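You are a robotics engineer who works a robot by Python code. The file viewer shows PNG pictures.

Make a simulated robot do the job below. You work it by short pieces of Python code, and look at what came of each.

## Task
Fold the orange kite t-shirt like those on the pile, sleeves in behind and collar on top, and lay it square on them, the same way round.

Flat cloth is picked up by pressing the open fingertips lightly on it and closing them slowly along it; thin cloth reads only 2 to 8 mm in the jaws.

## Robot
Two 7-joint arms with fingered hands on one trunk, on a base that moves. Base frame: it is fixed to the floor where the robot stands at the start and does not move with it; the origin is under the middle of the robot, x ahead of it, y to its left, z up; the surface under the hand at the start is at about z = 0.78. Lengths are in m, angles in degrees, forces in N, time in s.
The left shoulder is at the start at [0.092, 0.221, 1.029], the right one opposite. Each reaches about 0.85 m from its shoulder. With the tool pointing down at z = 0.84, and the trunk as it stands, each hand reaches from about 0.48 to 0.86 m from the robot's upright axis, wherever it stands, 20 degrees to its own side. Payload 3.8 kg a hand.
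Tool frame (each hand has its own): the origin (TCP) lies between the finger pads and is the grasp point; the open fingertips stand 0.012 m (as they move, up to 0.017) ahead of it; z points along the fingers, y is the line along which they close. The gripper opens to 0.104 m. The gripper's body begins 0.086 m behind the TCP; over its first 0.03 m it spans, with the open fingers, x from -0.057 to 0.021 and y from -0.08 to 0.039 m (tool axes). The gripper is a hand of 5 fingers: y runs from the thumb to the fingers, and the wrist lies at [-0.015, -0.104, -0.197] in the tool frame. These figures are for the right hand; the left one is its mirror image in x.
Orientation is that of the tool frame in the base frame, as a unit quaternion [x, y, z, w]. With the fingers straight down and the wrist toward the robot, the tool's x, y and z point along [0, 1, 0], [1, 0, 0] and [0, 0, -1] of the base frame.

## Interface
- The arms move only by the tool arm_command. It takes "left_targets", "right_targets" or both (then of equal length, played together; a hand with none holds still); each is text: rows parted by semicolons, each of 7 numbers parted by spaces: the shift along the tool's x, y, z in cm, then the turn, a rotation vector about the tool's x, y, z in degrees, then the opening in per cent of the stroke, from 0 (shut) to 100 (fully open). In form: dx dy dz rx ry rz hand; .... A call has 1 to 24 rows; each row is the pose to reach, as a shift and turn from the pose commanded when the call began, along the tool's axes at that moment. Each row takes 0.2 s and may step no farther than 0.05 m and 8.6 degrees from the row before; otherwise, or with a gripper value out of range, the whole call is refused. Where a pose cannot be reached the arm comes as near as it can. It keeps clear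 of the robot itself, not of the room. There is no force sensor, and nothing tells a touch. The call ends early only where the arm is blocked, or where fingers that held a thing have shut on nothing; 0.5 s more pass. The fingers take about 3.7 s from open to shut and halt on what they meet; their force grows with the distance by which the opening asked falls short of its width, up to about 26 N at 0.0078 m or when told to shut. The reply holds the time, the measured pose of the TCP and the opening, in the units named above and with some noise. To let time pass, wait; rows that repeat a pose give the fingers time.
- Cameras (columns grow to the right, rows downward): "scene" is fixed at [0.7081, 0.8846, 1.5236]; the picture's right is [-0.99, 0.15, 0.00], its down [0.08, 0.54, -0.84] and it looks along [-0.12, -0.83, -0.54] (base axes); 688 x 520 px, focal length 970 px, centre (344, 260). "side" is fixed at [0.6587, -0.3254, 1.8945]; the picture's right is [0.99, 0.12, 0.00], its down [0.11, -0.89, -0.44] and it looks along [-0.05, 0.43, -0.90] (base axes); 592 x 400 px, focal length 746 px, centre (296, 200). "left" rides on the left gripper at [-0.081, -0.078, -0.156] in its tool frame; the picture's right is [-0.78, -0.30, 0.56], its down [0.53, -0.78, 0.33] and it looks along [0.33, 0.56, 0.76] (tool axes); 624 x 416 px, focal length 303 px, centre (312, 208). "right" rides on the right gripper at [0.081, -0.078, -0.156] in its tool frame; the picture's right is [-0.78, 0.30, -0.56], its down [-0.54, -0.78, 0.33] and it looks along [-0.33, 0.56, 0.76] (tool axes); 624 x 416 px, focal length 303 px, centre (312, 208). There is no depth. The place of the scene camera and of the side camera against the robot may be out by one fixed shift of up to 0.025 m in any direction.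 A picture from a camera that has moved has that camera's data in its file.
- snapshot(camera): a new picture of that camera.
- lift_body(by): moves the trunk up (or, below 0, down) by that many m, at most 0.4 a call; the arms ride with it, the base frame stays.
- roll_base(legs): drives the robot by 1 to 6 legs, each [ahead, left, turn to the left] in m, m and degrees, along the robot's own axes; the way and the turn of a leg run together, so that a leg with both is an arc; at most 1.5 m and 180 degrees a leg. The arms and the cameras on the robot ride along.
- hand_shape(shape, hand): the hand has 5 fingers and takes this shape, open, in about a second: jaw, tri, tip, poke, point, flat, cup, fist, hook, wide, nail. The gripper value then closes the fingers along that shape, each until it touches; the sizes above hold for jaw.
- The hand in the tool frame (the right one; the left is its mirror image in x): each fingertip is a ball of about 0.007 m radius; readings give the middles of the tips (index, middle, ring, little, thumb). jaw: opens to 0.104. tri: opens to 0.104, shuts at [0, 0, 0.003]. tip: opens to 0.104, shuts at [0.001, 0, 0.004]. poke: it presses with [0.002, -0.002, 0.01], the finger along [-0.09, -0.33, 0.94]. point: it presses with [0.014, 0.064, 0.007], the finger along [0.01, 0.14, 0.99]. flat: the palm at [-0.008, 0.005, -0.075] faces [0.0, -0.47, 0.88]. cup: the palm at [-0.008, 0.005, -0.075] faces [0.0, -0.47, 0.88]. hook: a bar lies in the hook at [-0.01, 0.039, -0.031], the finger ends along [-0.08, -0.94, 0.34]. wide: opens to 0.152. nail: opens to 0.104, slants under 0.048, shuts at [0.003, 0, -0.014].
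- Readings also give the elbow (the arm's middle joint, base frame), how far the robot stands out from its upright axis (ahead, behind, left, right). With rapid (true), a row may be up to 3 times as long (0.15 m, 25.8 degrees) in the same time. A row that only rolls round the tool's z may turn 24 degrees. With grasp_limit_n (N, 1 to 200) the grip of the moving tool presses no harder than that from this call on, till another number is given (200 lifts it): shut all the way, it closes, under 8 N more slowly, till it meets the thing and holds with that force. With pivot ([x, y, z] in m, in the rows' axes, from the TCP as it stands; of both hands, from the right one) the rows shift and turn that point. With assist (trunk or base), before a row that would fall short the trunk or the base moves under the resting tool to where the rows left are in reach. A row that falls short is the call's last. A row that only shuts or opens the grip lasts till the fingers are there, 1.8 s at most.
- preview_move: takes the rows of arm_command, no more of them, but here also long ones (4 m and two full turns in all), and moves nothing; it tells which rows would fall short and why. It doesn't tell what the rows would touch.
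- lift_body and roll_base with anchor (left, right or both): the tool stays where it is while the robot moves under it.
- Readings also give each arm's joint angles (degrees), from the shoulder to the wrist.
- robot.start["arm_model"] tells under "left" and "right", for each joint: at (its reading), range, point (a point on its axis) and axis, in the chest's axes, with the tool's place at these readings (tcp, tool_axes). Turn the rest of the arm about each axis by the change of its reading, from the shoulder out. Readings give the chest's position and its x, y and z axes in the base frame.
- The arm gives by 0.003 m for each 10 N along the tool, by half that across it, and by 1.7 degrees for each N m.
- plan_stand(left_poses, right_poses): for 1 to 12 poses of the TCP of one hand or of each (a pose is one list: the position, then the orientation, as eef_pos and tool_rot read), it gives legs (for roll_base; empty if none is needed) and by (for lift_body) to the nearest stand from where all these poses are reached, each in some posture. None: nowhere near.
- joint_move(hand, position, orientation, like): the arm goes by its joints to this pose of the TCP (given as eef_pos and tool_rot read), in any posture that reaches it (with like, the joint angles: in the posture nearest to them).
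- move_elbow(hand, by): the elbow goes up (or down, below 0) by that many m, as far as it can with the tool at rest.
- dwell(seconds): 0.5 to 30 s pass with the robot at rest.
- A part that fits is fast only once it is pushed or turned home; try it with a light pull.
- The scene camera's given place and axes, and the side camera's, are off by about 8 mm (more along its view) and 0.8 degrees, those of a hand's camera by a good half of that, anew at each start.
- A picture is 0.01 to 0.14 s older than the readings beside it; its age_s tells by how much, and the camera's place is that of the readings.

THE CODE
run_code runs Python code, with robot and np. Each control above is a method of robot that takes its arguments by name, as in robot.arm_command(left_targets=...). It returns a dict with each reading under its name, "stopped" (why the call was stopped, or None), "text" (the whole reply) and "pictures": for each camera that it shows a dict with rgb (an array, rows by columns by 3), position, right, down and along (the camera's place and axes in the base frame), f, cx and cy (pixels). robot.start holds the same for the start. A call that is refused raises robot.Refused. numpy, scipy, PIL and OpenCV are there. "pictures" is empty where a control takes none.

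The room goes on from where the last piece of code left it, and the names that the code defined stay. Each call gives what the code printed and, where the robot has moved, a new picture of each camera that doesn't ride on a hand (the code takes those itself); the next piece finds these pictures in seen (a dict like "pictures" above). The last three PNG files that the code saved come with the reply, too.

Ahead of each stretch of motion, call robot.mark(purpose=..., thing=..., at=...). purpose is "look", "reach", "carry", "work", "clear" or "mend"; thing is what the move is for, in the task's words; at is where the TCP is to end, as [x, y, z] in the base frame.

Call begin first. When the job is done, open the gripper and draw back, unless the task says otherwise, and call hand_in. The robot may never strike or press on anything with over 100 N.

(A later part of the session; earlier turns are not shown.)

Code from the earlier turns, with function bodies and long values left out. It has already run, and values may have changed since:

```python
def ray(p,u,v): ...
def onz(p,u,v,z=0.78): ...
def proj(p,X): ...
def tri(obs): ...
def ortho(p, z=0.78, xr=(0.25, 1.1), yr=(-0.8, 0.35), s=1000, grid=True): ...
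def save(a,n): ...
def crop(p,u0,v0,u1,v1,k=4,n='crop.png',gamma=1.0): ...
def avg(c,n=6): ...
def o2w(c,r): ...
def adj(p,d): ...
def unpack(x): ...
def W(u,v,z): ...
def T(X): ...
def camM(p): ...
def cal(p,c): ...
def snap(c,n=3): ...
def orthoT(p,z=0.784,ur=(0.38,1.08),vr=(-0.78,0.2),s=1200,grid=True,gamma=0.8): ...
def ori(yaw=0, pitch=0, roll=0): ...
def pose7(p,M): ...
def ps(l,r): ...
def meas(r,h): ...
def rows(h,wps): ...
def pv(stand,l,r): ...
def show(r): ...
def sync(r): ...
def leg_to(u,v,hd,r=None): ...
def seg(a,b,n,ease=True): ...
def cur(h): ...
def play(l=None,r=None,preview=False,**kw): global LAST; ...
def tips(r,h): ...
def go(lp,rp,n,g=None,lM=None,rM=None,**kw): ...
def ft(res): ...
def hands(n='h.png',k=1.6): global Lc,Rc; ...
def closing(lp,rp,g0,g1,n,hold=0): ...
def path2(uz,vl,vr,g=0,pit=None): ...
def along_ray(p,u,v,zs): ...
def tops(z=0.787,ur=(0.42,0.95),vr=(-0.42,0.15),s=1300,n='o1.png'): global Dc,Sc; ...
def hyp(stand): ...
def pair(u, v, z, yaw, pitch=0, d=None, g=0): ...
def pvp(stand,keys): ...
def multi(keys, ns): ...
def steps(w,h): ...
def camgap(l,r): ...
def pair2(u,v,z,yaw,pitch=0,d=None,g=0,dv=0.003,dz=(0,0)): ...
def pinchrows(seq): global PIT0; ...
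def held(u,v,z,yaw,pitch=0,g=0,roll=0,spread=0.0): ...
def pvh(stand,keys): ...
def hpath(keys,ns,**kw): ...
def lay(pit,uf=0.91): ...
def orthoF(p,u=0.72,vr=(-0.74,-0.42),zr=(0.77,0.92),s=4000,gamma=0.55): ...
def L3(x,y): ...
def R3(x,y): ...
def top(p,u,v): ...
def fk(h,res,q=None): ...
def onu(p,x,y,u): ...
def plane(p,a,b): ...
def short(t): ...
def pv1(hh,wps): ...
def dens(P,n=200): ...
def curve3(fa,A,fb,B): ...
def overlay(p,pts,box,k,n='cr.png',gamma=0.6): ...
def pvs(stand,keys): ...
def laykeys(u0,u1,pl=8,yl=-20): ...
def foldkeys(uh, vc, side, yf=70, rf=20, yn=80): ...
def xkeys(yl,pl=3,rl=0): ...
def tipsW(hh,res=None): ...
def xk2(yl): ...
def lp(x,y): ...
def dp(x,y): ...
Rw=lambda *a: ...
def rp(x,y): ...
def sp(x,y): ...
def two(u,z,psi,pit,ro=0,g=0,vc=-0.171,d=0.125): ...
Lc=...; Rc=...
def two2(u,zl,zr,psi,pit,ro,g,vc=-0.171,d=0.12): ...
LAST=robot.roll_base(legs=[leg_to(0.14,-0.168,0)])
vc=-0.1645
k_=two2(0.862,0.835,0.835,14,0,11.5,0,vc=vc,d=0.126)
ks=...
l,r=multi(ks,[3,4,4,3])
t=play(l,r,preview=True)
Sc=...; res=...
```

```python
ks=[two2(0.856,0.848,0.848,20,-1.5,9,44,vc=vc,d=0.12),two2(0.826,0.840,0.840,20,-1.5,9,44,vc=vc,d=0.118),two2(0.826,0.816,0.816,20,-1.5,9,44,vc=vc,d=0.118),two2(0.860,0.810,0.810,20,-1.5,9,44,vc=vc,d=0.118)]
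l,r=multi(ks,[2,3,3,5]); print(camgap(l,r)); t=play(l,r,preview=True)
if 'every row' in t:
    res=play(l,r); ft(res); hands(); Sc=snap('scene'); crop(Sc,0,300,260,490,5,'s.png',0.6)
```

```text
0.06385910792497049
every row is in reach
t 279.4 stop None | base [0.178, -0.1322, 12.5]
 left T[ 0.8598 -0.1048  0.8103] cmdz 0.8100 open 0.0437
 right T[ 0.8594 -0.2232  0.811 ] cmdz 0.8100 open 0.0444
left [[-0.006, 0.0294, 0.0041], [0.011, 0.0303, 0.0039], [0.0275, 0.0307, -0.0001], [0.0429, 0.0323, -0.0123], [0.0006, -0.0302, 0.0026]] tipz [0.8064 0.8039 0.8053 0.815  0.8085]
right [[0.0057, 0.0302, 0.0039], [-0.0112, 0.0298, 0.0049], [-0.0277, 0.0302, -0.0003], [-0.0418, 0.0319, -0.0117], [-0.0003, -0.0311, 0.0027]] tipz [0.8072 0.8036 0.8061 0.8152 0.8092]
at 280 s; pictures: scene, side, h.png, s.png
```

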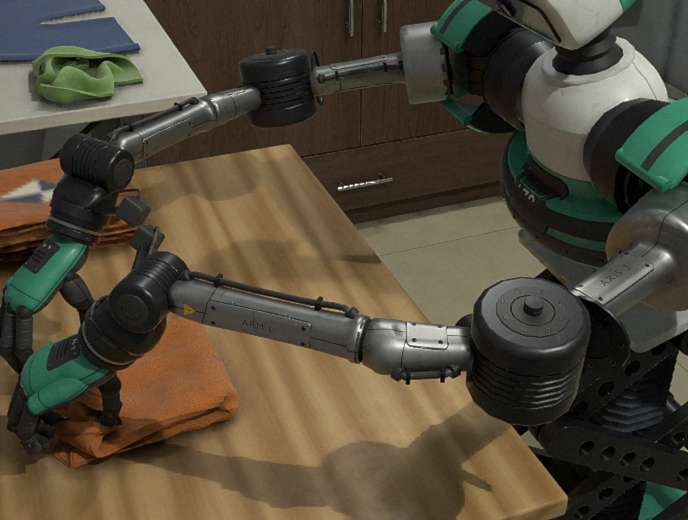

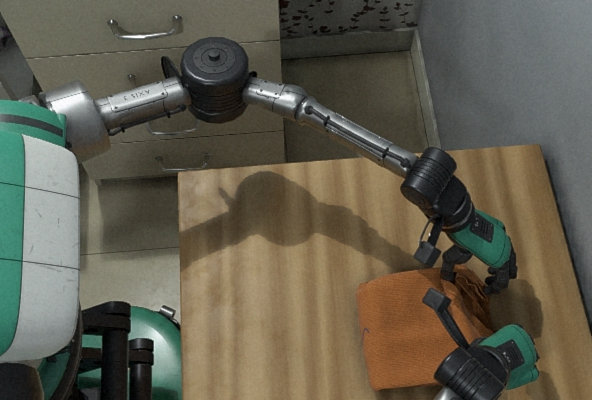

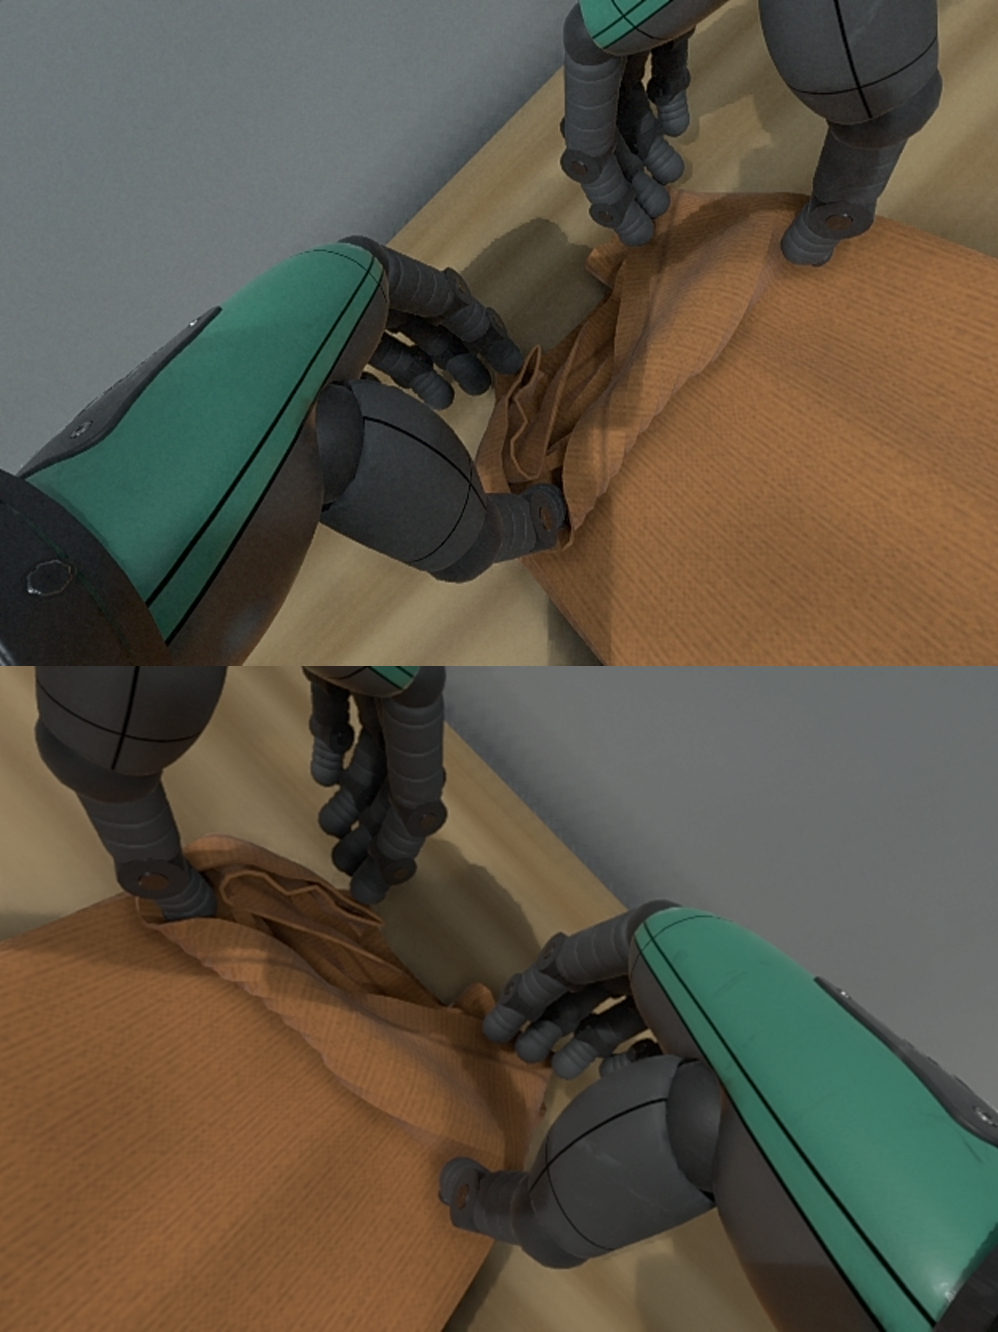

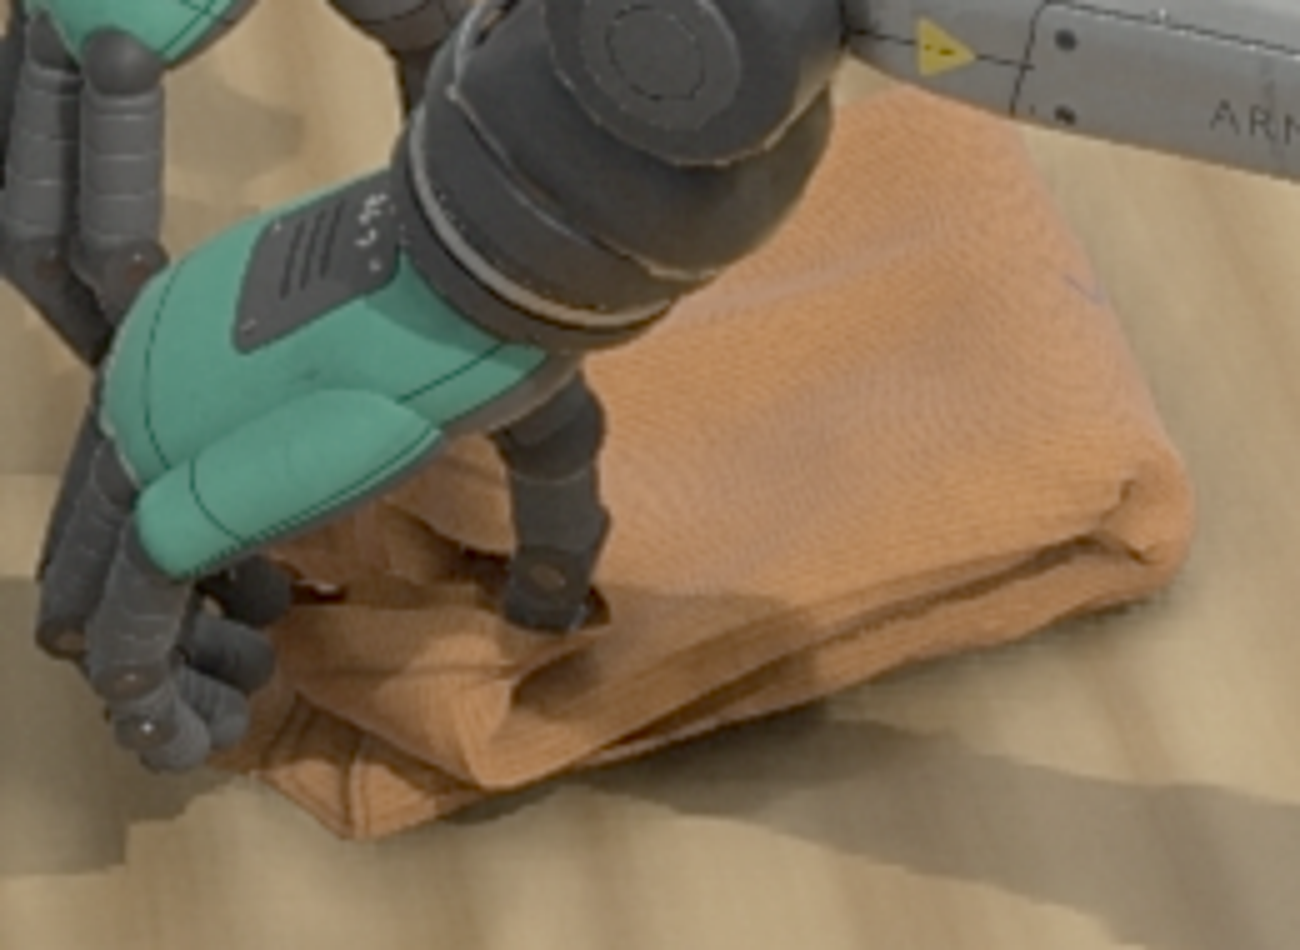

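```python
for n,px in [('tip',(41.4,452.4)),('neck seam',(53,456)),('corner',(70,467.6))]: print(n,np.round(T(onz(Sc,*px,0.785)),4))
for hh in ('left','right'): print(np.round(tips(LAST,hh),4))
Dc=snap('side'); crop(Dc,440,255,550,400,7,'c2.png',0.6)
```

```text
tip [ 0.9005 -0.1064  0.785 ]
neck seam [ 0.89   -0.0966  0.785 ]
corner [ 0.876  -0.0733  0.785 ]
[[ 0.8851 -0.1209  0.8064]
 [ 0.8916 -0.1054  0.8039]
 [ 0.8978 -0.0897  0.8053]
 [ 0.9054 -0.0742  0.815 ]
 [ 0.8314 -0.0943  0.8085]]
[[ 0.8856 -0.2071  0.8072]
 [ 0.8907 -0.2228  0.8036]
 [ 0.897  -0.2387  0.8061]
 [ 0.9042 -0.2528  0.8152]
 [ 0.8301 -0.2338  0.8092]]
at 280 s; pictures: c2.png
```

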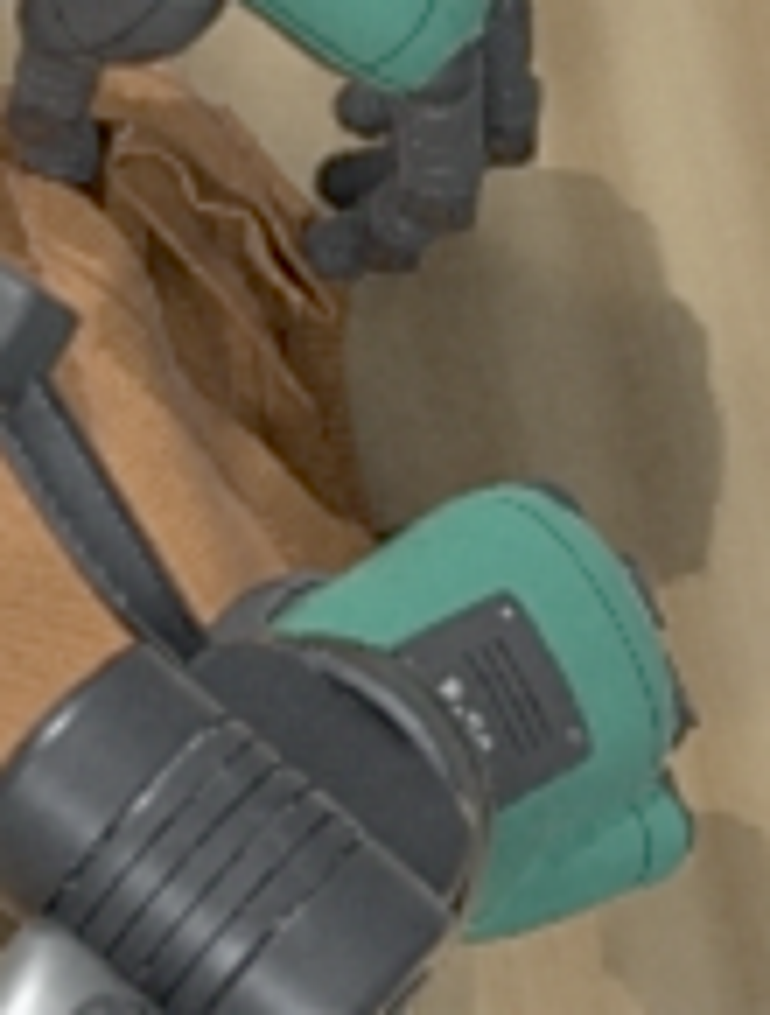

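```python
hands()
Sc=snap('scene',3)
crop(Sc,0,300,260,490,4,'sc.png',0.8)
print(ft(LAST))
```

```text
left [[-0.006, 0.0294, 0.0041], [0.011, 0.0303, 0.0039], [0.0275, 0.0307, -0.0001], [0.0429, 0.0323, -0.0123], [0.0006, -0.0302, 0.0026]] tipz [0.8064 0.8039 0.8053 0.815  0.8085]
right [[0.0057, 0.0302, 0.0039], [-0.0112, 0.0298, 0.0049], [-0.0277, 0.0302, -0.0003], [-0.0418, 0.0319, -0.0117], [-0.0003, -0.0311, 0.0027]] tipz [0.8072 0.8036 0.8061 0.8152 0.8092]
None
at 280 s; pictures: h.png, sc.png
```

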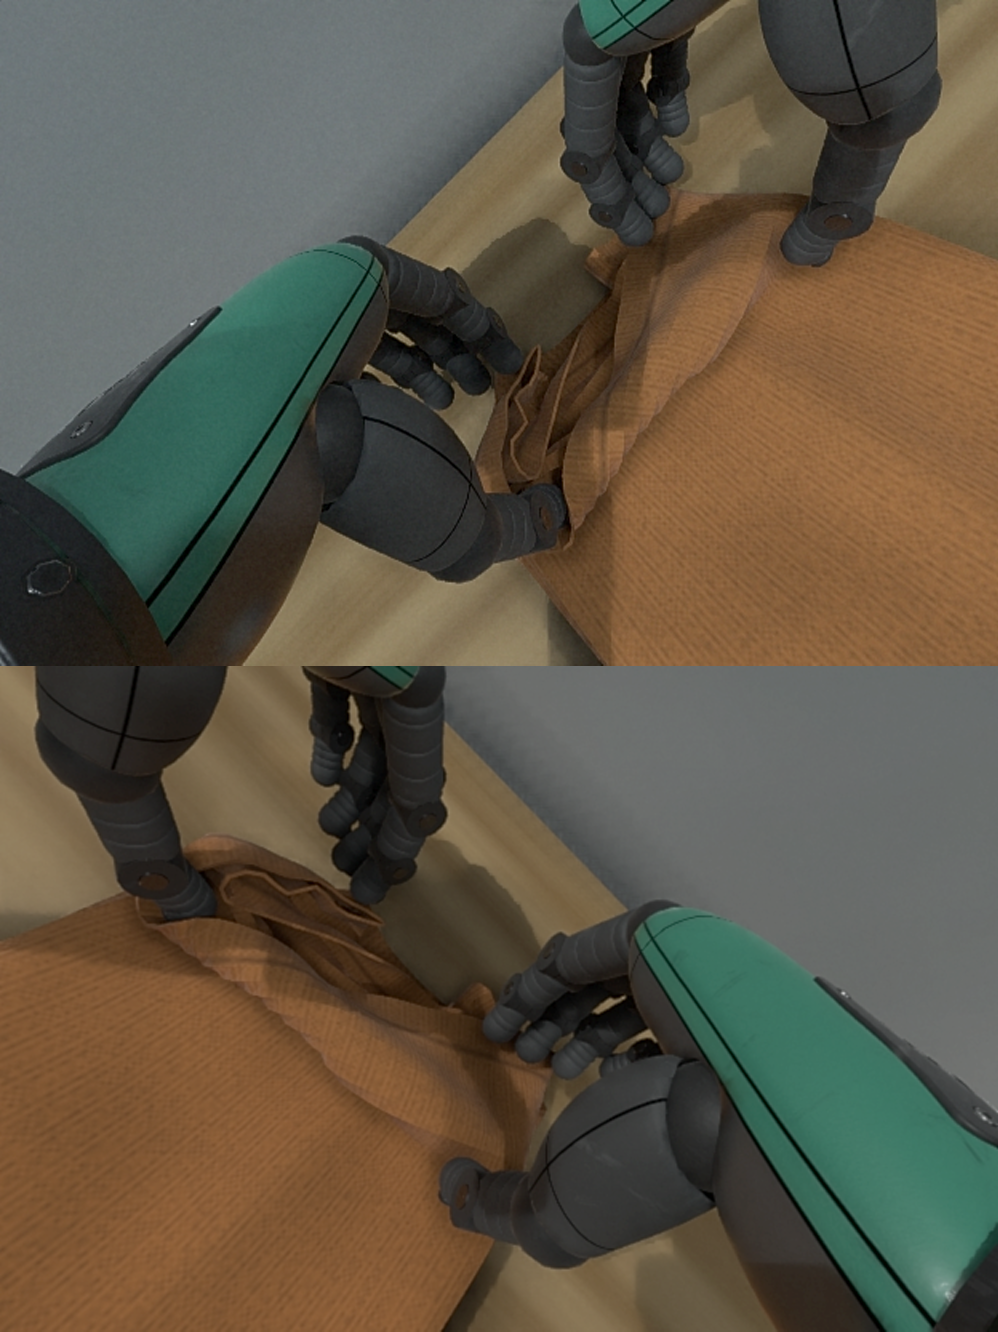

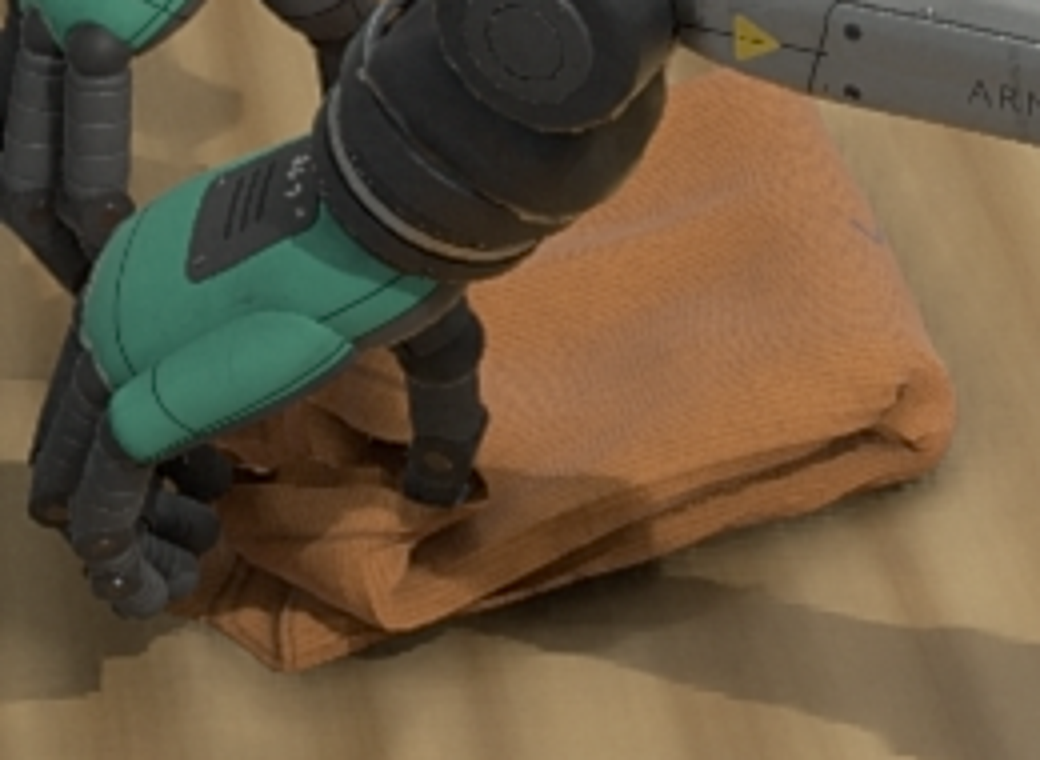

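```python
vc=-0.1645
robot.mark(purpose='reach',thing='open end of the folded orange kite t-shirt',at=[float(x) for x in W(0.858,vc,0.79)])
k=two2(0.8575,0.790,0.7907,20,-1.5,9,44,vc=vc,d=0.118)
l,r=multi([k],[4])
print(camgap(l,r))
t=play(l,r,preview=True)
if 'every row' in t:
    res=play(l,r); ft(res)
    print(np.round(tips(res,'left'),4)); print(np.round(tips(res,'right'),4))
    hands(); Sc=snap('scene',3); crop(Sc,0,300,260,490,4,'sc.png',0.8)
```

```text
0.06385934771020631
every row is in reach
t 280.8 stop None | base [0.178, -0.1322, 12.5]
 left T[ 0.8572 -0.1052  0.7931] cmdz 0.7900 open 0.0441
 right T[ 0.8573 -0.2235  0.7953] cmdz 0.7907 open 0.0448
left [[-0.006, 0.0294, 0.0041], [0.011, 0.0303, 0.0039], [0.0275, 0.0307, -0.0001], [0.0429, 0.0323, -0.0123], [0.0006, -0.0302, 0.0026]] tipz [0.7893 0.7869 0.7882 0.7978 0.7911]
right [[0.0057, 0.0302, 0.0039], [-0.0112, 0.0298, 0.0049], [-0.0277, 0.0302, -0.0003], [-0.0418, 0.0319, -0.0117], [0.0, -0.0297, 0.0024]] tipz [0.7918 0.7881 0.7907 0.7997 0.7935]
[[ 0.8825 -0.1214  0.7893]
 [ 0.889  -0.1059  0.7869]
 [ 0.8952 -0.0901  0.7882]
 [ 0.9028 -0.0746  0.7978]
 [ 0.8288 -0.0947  0.7911]]
[[ 0.8835 -0.2073  0.7918]
 [ 0.8887 -0.223   0.7881]
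 [ 0.895  -0.2389  0.7907]
 [ 0.9021 -0.253   0.7997]
 [ 0.8292 -0.2333  0.7935]]
at 282 s; pictures: scene, side, h.png, sc.png
```

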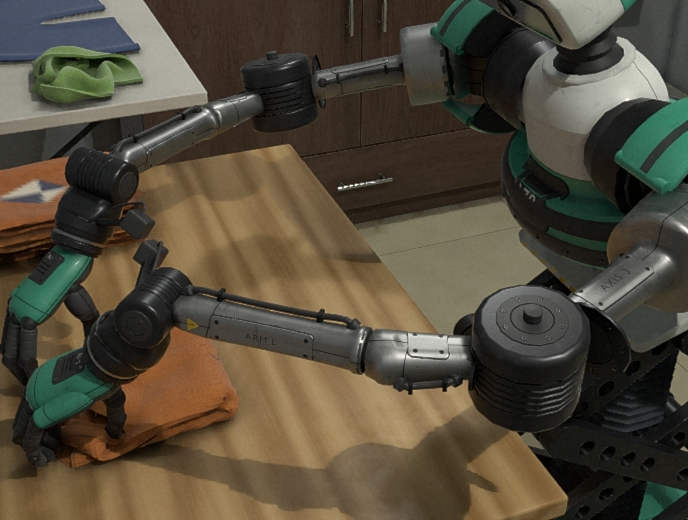

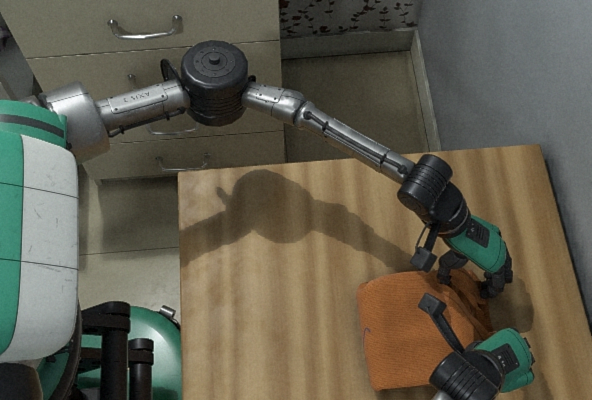

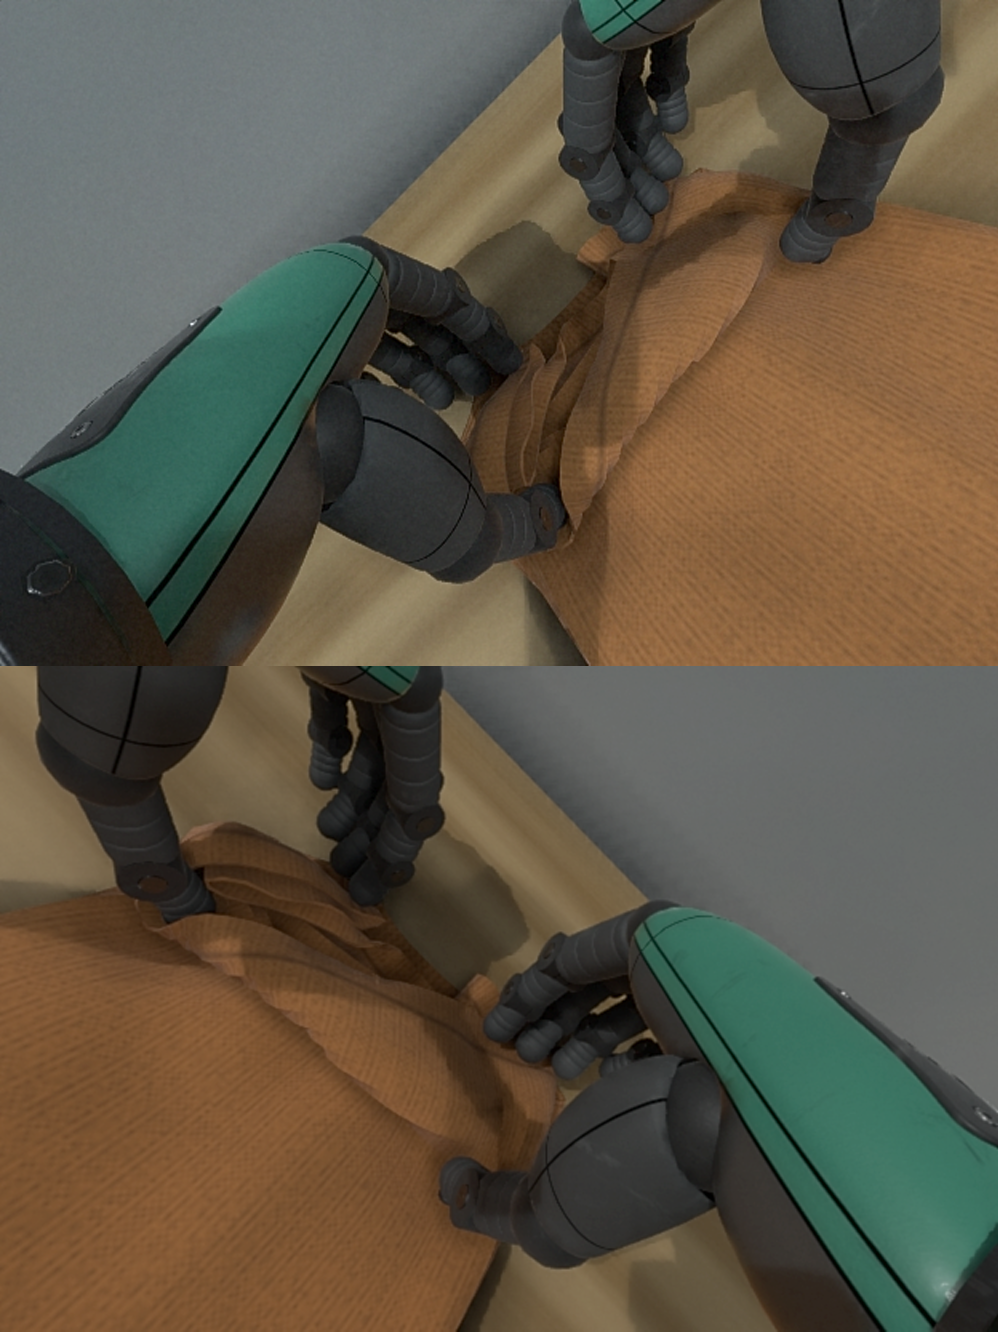

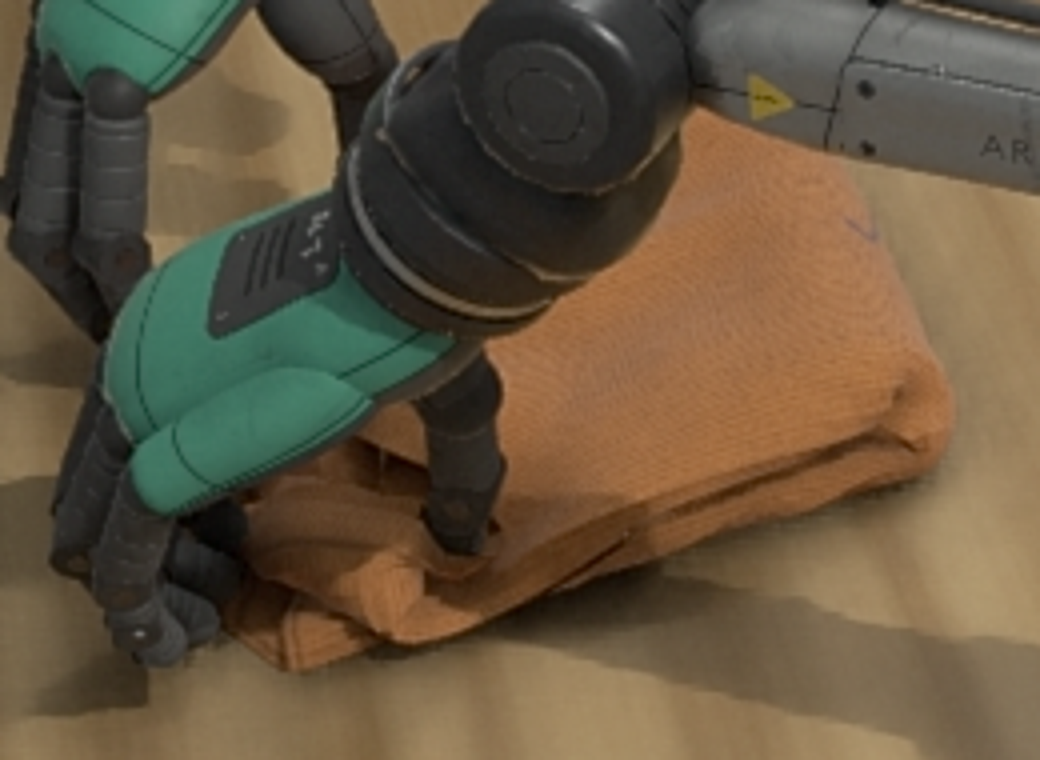

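```python
robot.mark(purpose='reach',thing='open end of the folded orange kite t-shirt',at=[float(x) for x in W(0.837,vc,0.792)])
k=two2(0.837,0.7912,0.7925,20,-1.0,9,0,vc=vc,d=0.126)
l=seg(cur('left'),k[0],14)+[k[0]]*2; r=seg(cur('right'),k[1],14)+[k[1]]*2
print(camgap(l,r))
t=play(l,r,preview=True)
if 'every row' in t:
    res=play(l,r); ft(res)
    hands(); Sc=snap('scene',3); crop(Sc,0,300,260,490,4,'sc.png',0.8)
```

```text
0.06424134273354443
every row is in reach
t 285.9 stop None | base [0.178, -0.1322, 12.5]
 left T[ 0.8367 -0.1021  0.7933] cmdz 0.7912 open 0.0066
 right T[ 0.8377 -0.2277  0.7963] cmdz 0.7925 open 0.0063
left [[-0.002, 0.0133, 0.0043], [0.0112, 0.0112, 0.004], [0.0279, 0.0061, 0.0012], [0.0435, 0.0075, -0.0124], [-0.0022, -0.0044, -0.0001]] tipz [0.7892 0.7875 0.7877 0.7987 0.7938]
right [[0.0053, 0.0137, 0.0051], [-0.0111, 0.0091, 0.0026], [-0.0271, 0.0061, -0.0001], [-0.0426, 0.0075, -0.012], [0.0033, -0.0027, 0.0]] tipz [0.7919 0.7919 0.7922 0.8015 0.7968]
at 287 s; pictures: scene, side, h.png, sc.png
```

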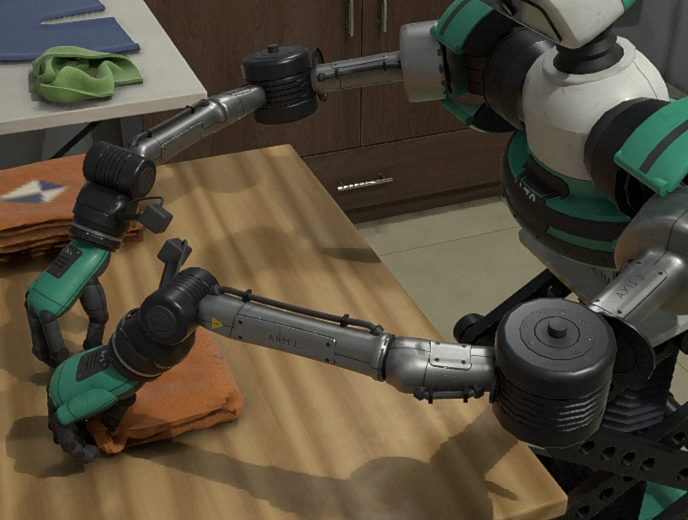

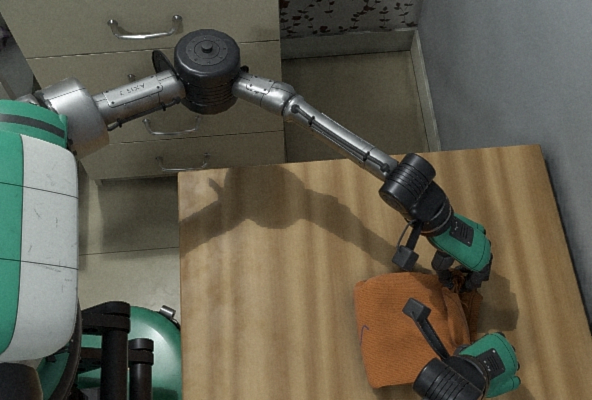

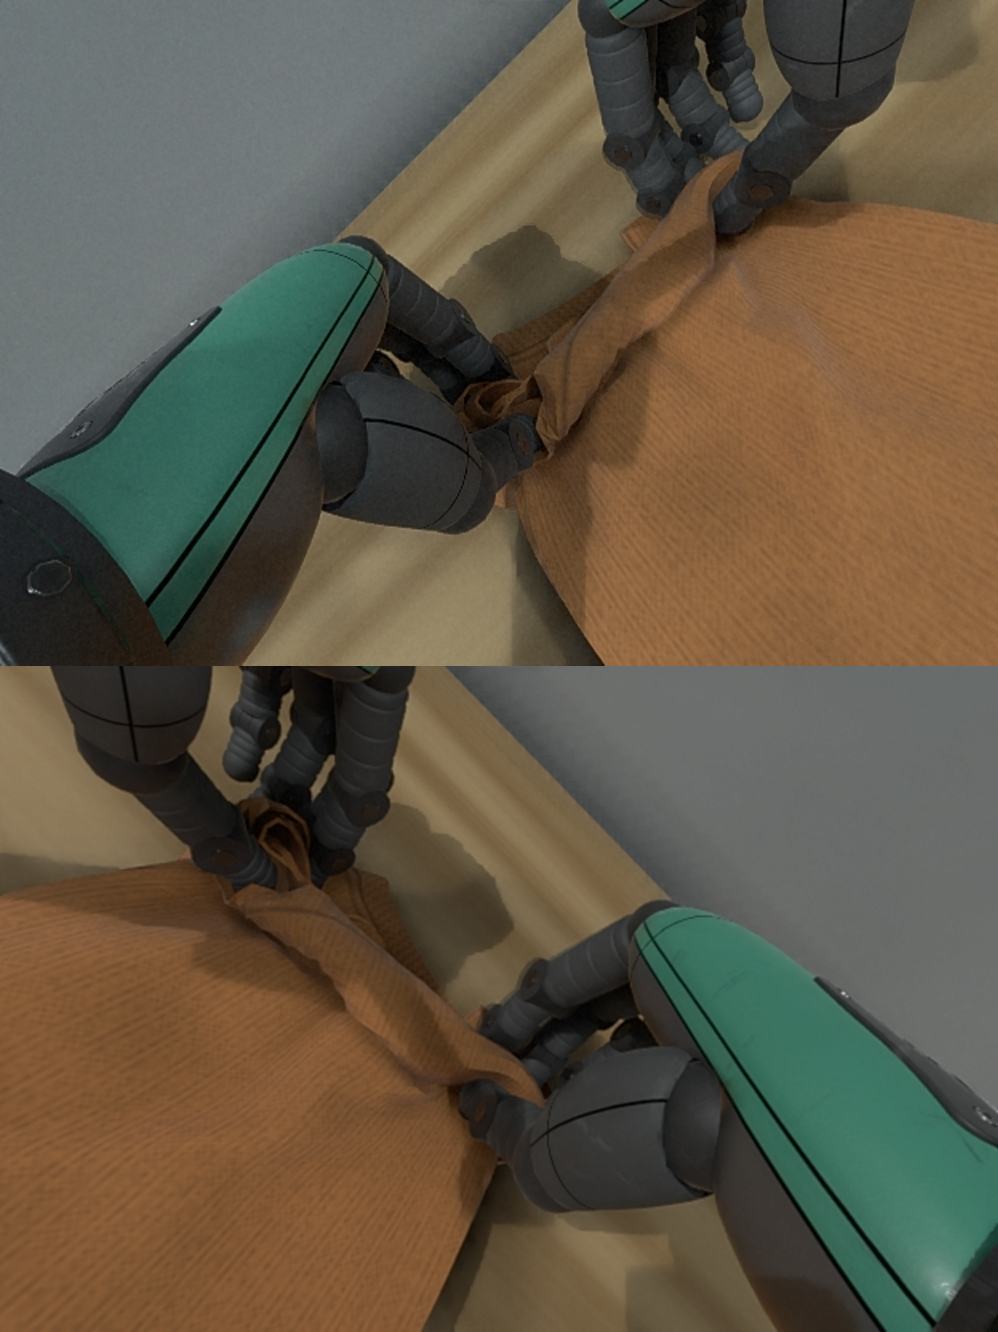

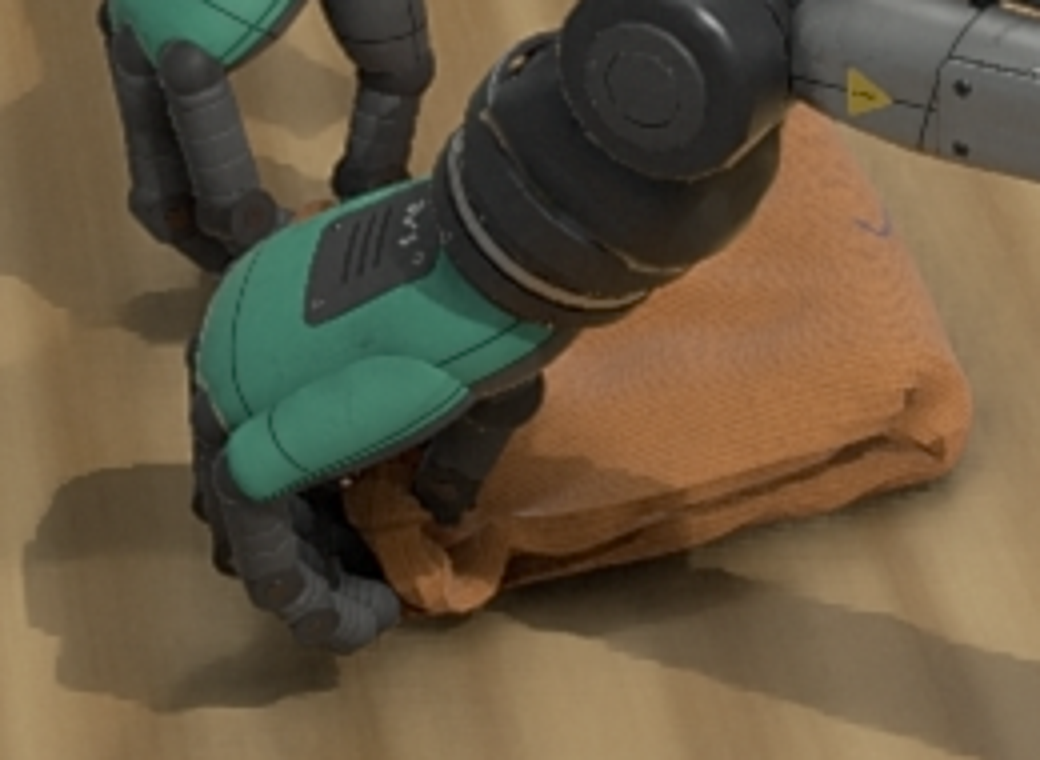

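```python
robot.mark(purpose='carry',thing='folded orange kite t-shirt',at=[float(x) for x in W(0.825,vc,0.845)])
k=two2(0.828,0.845,0.845,20,2,9,0,vc=vc,d=0.126)
l,r=multi([k],[6])
print(camgap(l,r))
t=play(l,r,preview=True)
if 'every row' in t:
    res=play(l,r); ft(res)
    hands(); Sc=snap('scene',3); crop(Sc,0,280,260,480,4,'sc.png',0.7)
```

```text
0.07387376938077159
every row is in reach
t 288.5 stop None | base [0.178, -0.1322, 12.5]
 left T[ 0.8272 -0.1019  0.8463] cmdz 0.8450 open 0.0063
 right T[ 0.8273 -0.2272  0.8459] cmdz 0.8450 open 0.0032
left [[-0.002, 0.0133, 0.0043], [0.0112, 0.0112, 0.004], [0.0281, 0.005, 0.0012], [0.0435, 0.0075, -0.0124], [-0.0022, -0.0044, -0.0001]] tipz [0.8429 0.841  0.841  0.8521 0.8466]
right [[0.0119, 0.0124, 0.0043], [-0.01, 0.0085, 0.0044], [-0.0268, 0.0044, -0.0006], [-0.0433, 0.0051, -0.0118], [0.005, -0.0034, 0.0014]] tipz [0.8439 0.8402 0.8424 0.8508 0.8452]
at 289 s; pictures: scene, side, h.png, sc.png
```

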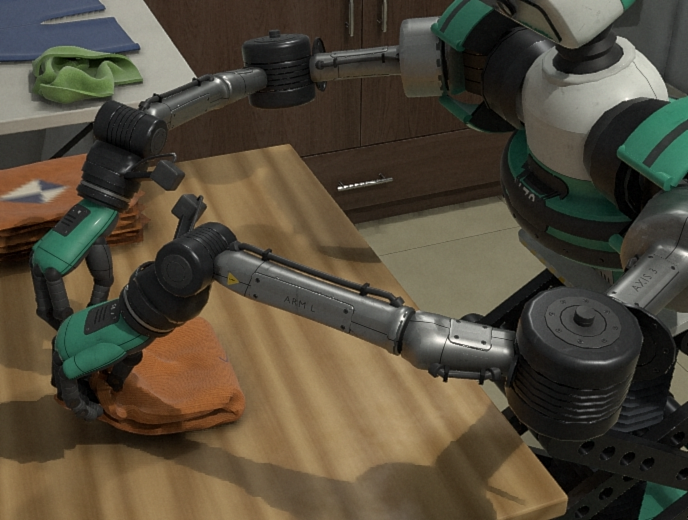

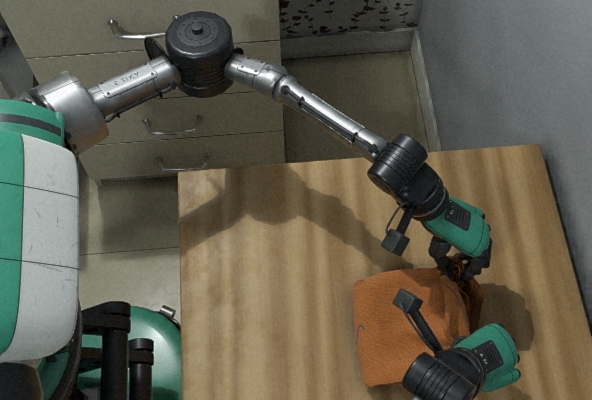

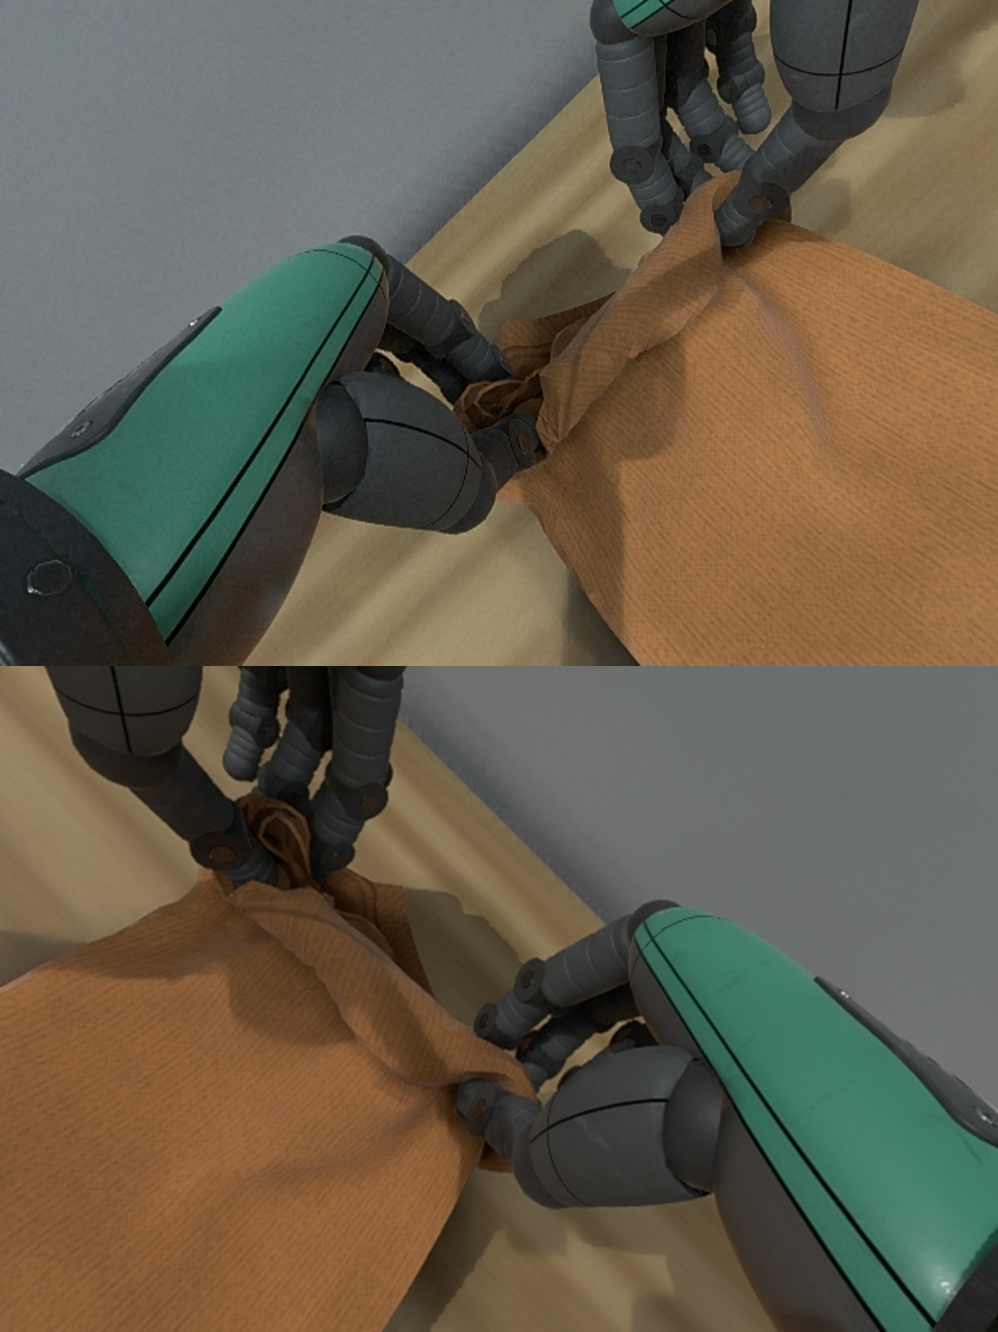

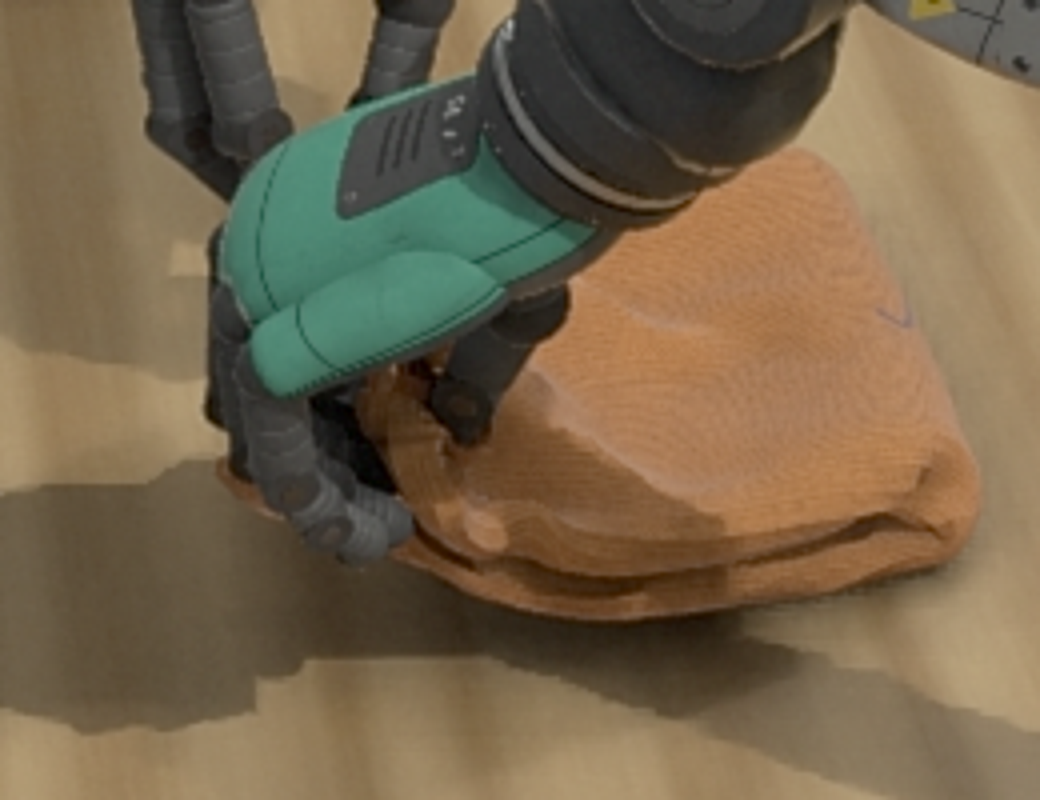

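```python
Dc=snap('side',3)
crop(Lc,290,70,530,260,5,'a.png',0.6)
crop(Rc,120,60,380,340,4,'b.png',0.6)
crop(Dc,340,230,540,400,5,'c.png',0.6)
```

```text
at 289 s; pictures: a.png, b.png, c.png
```

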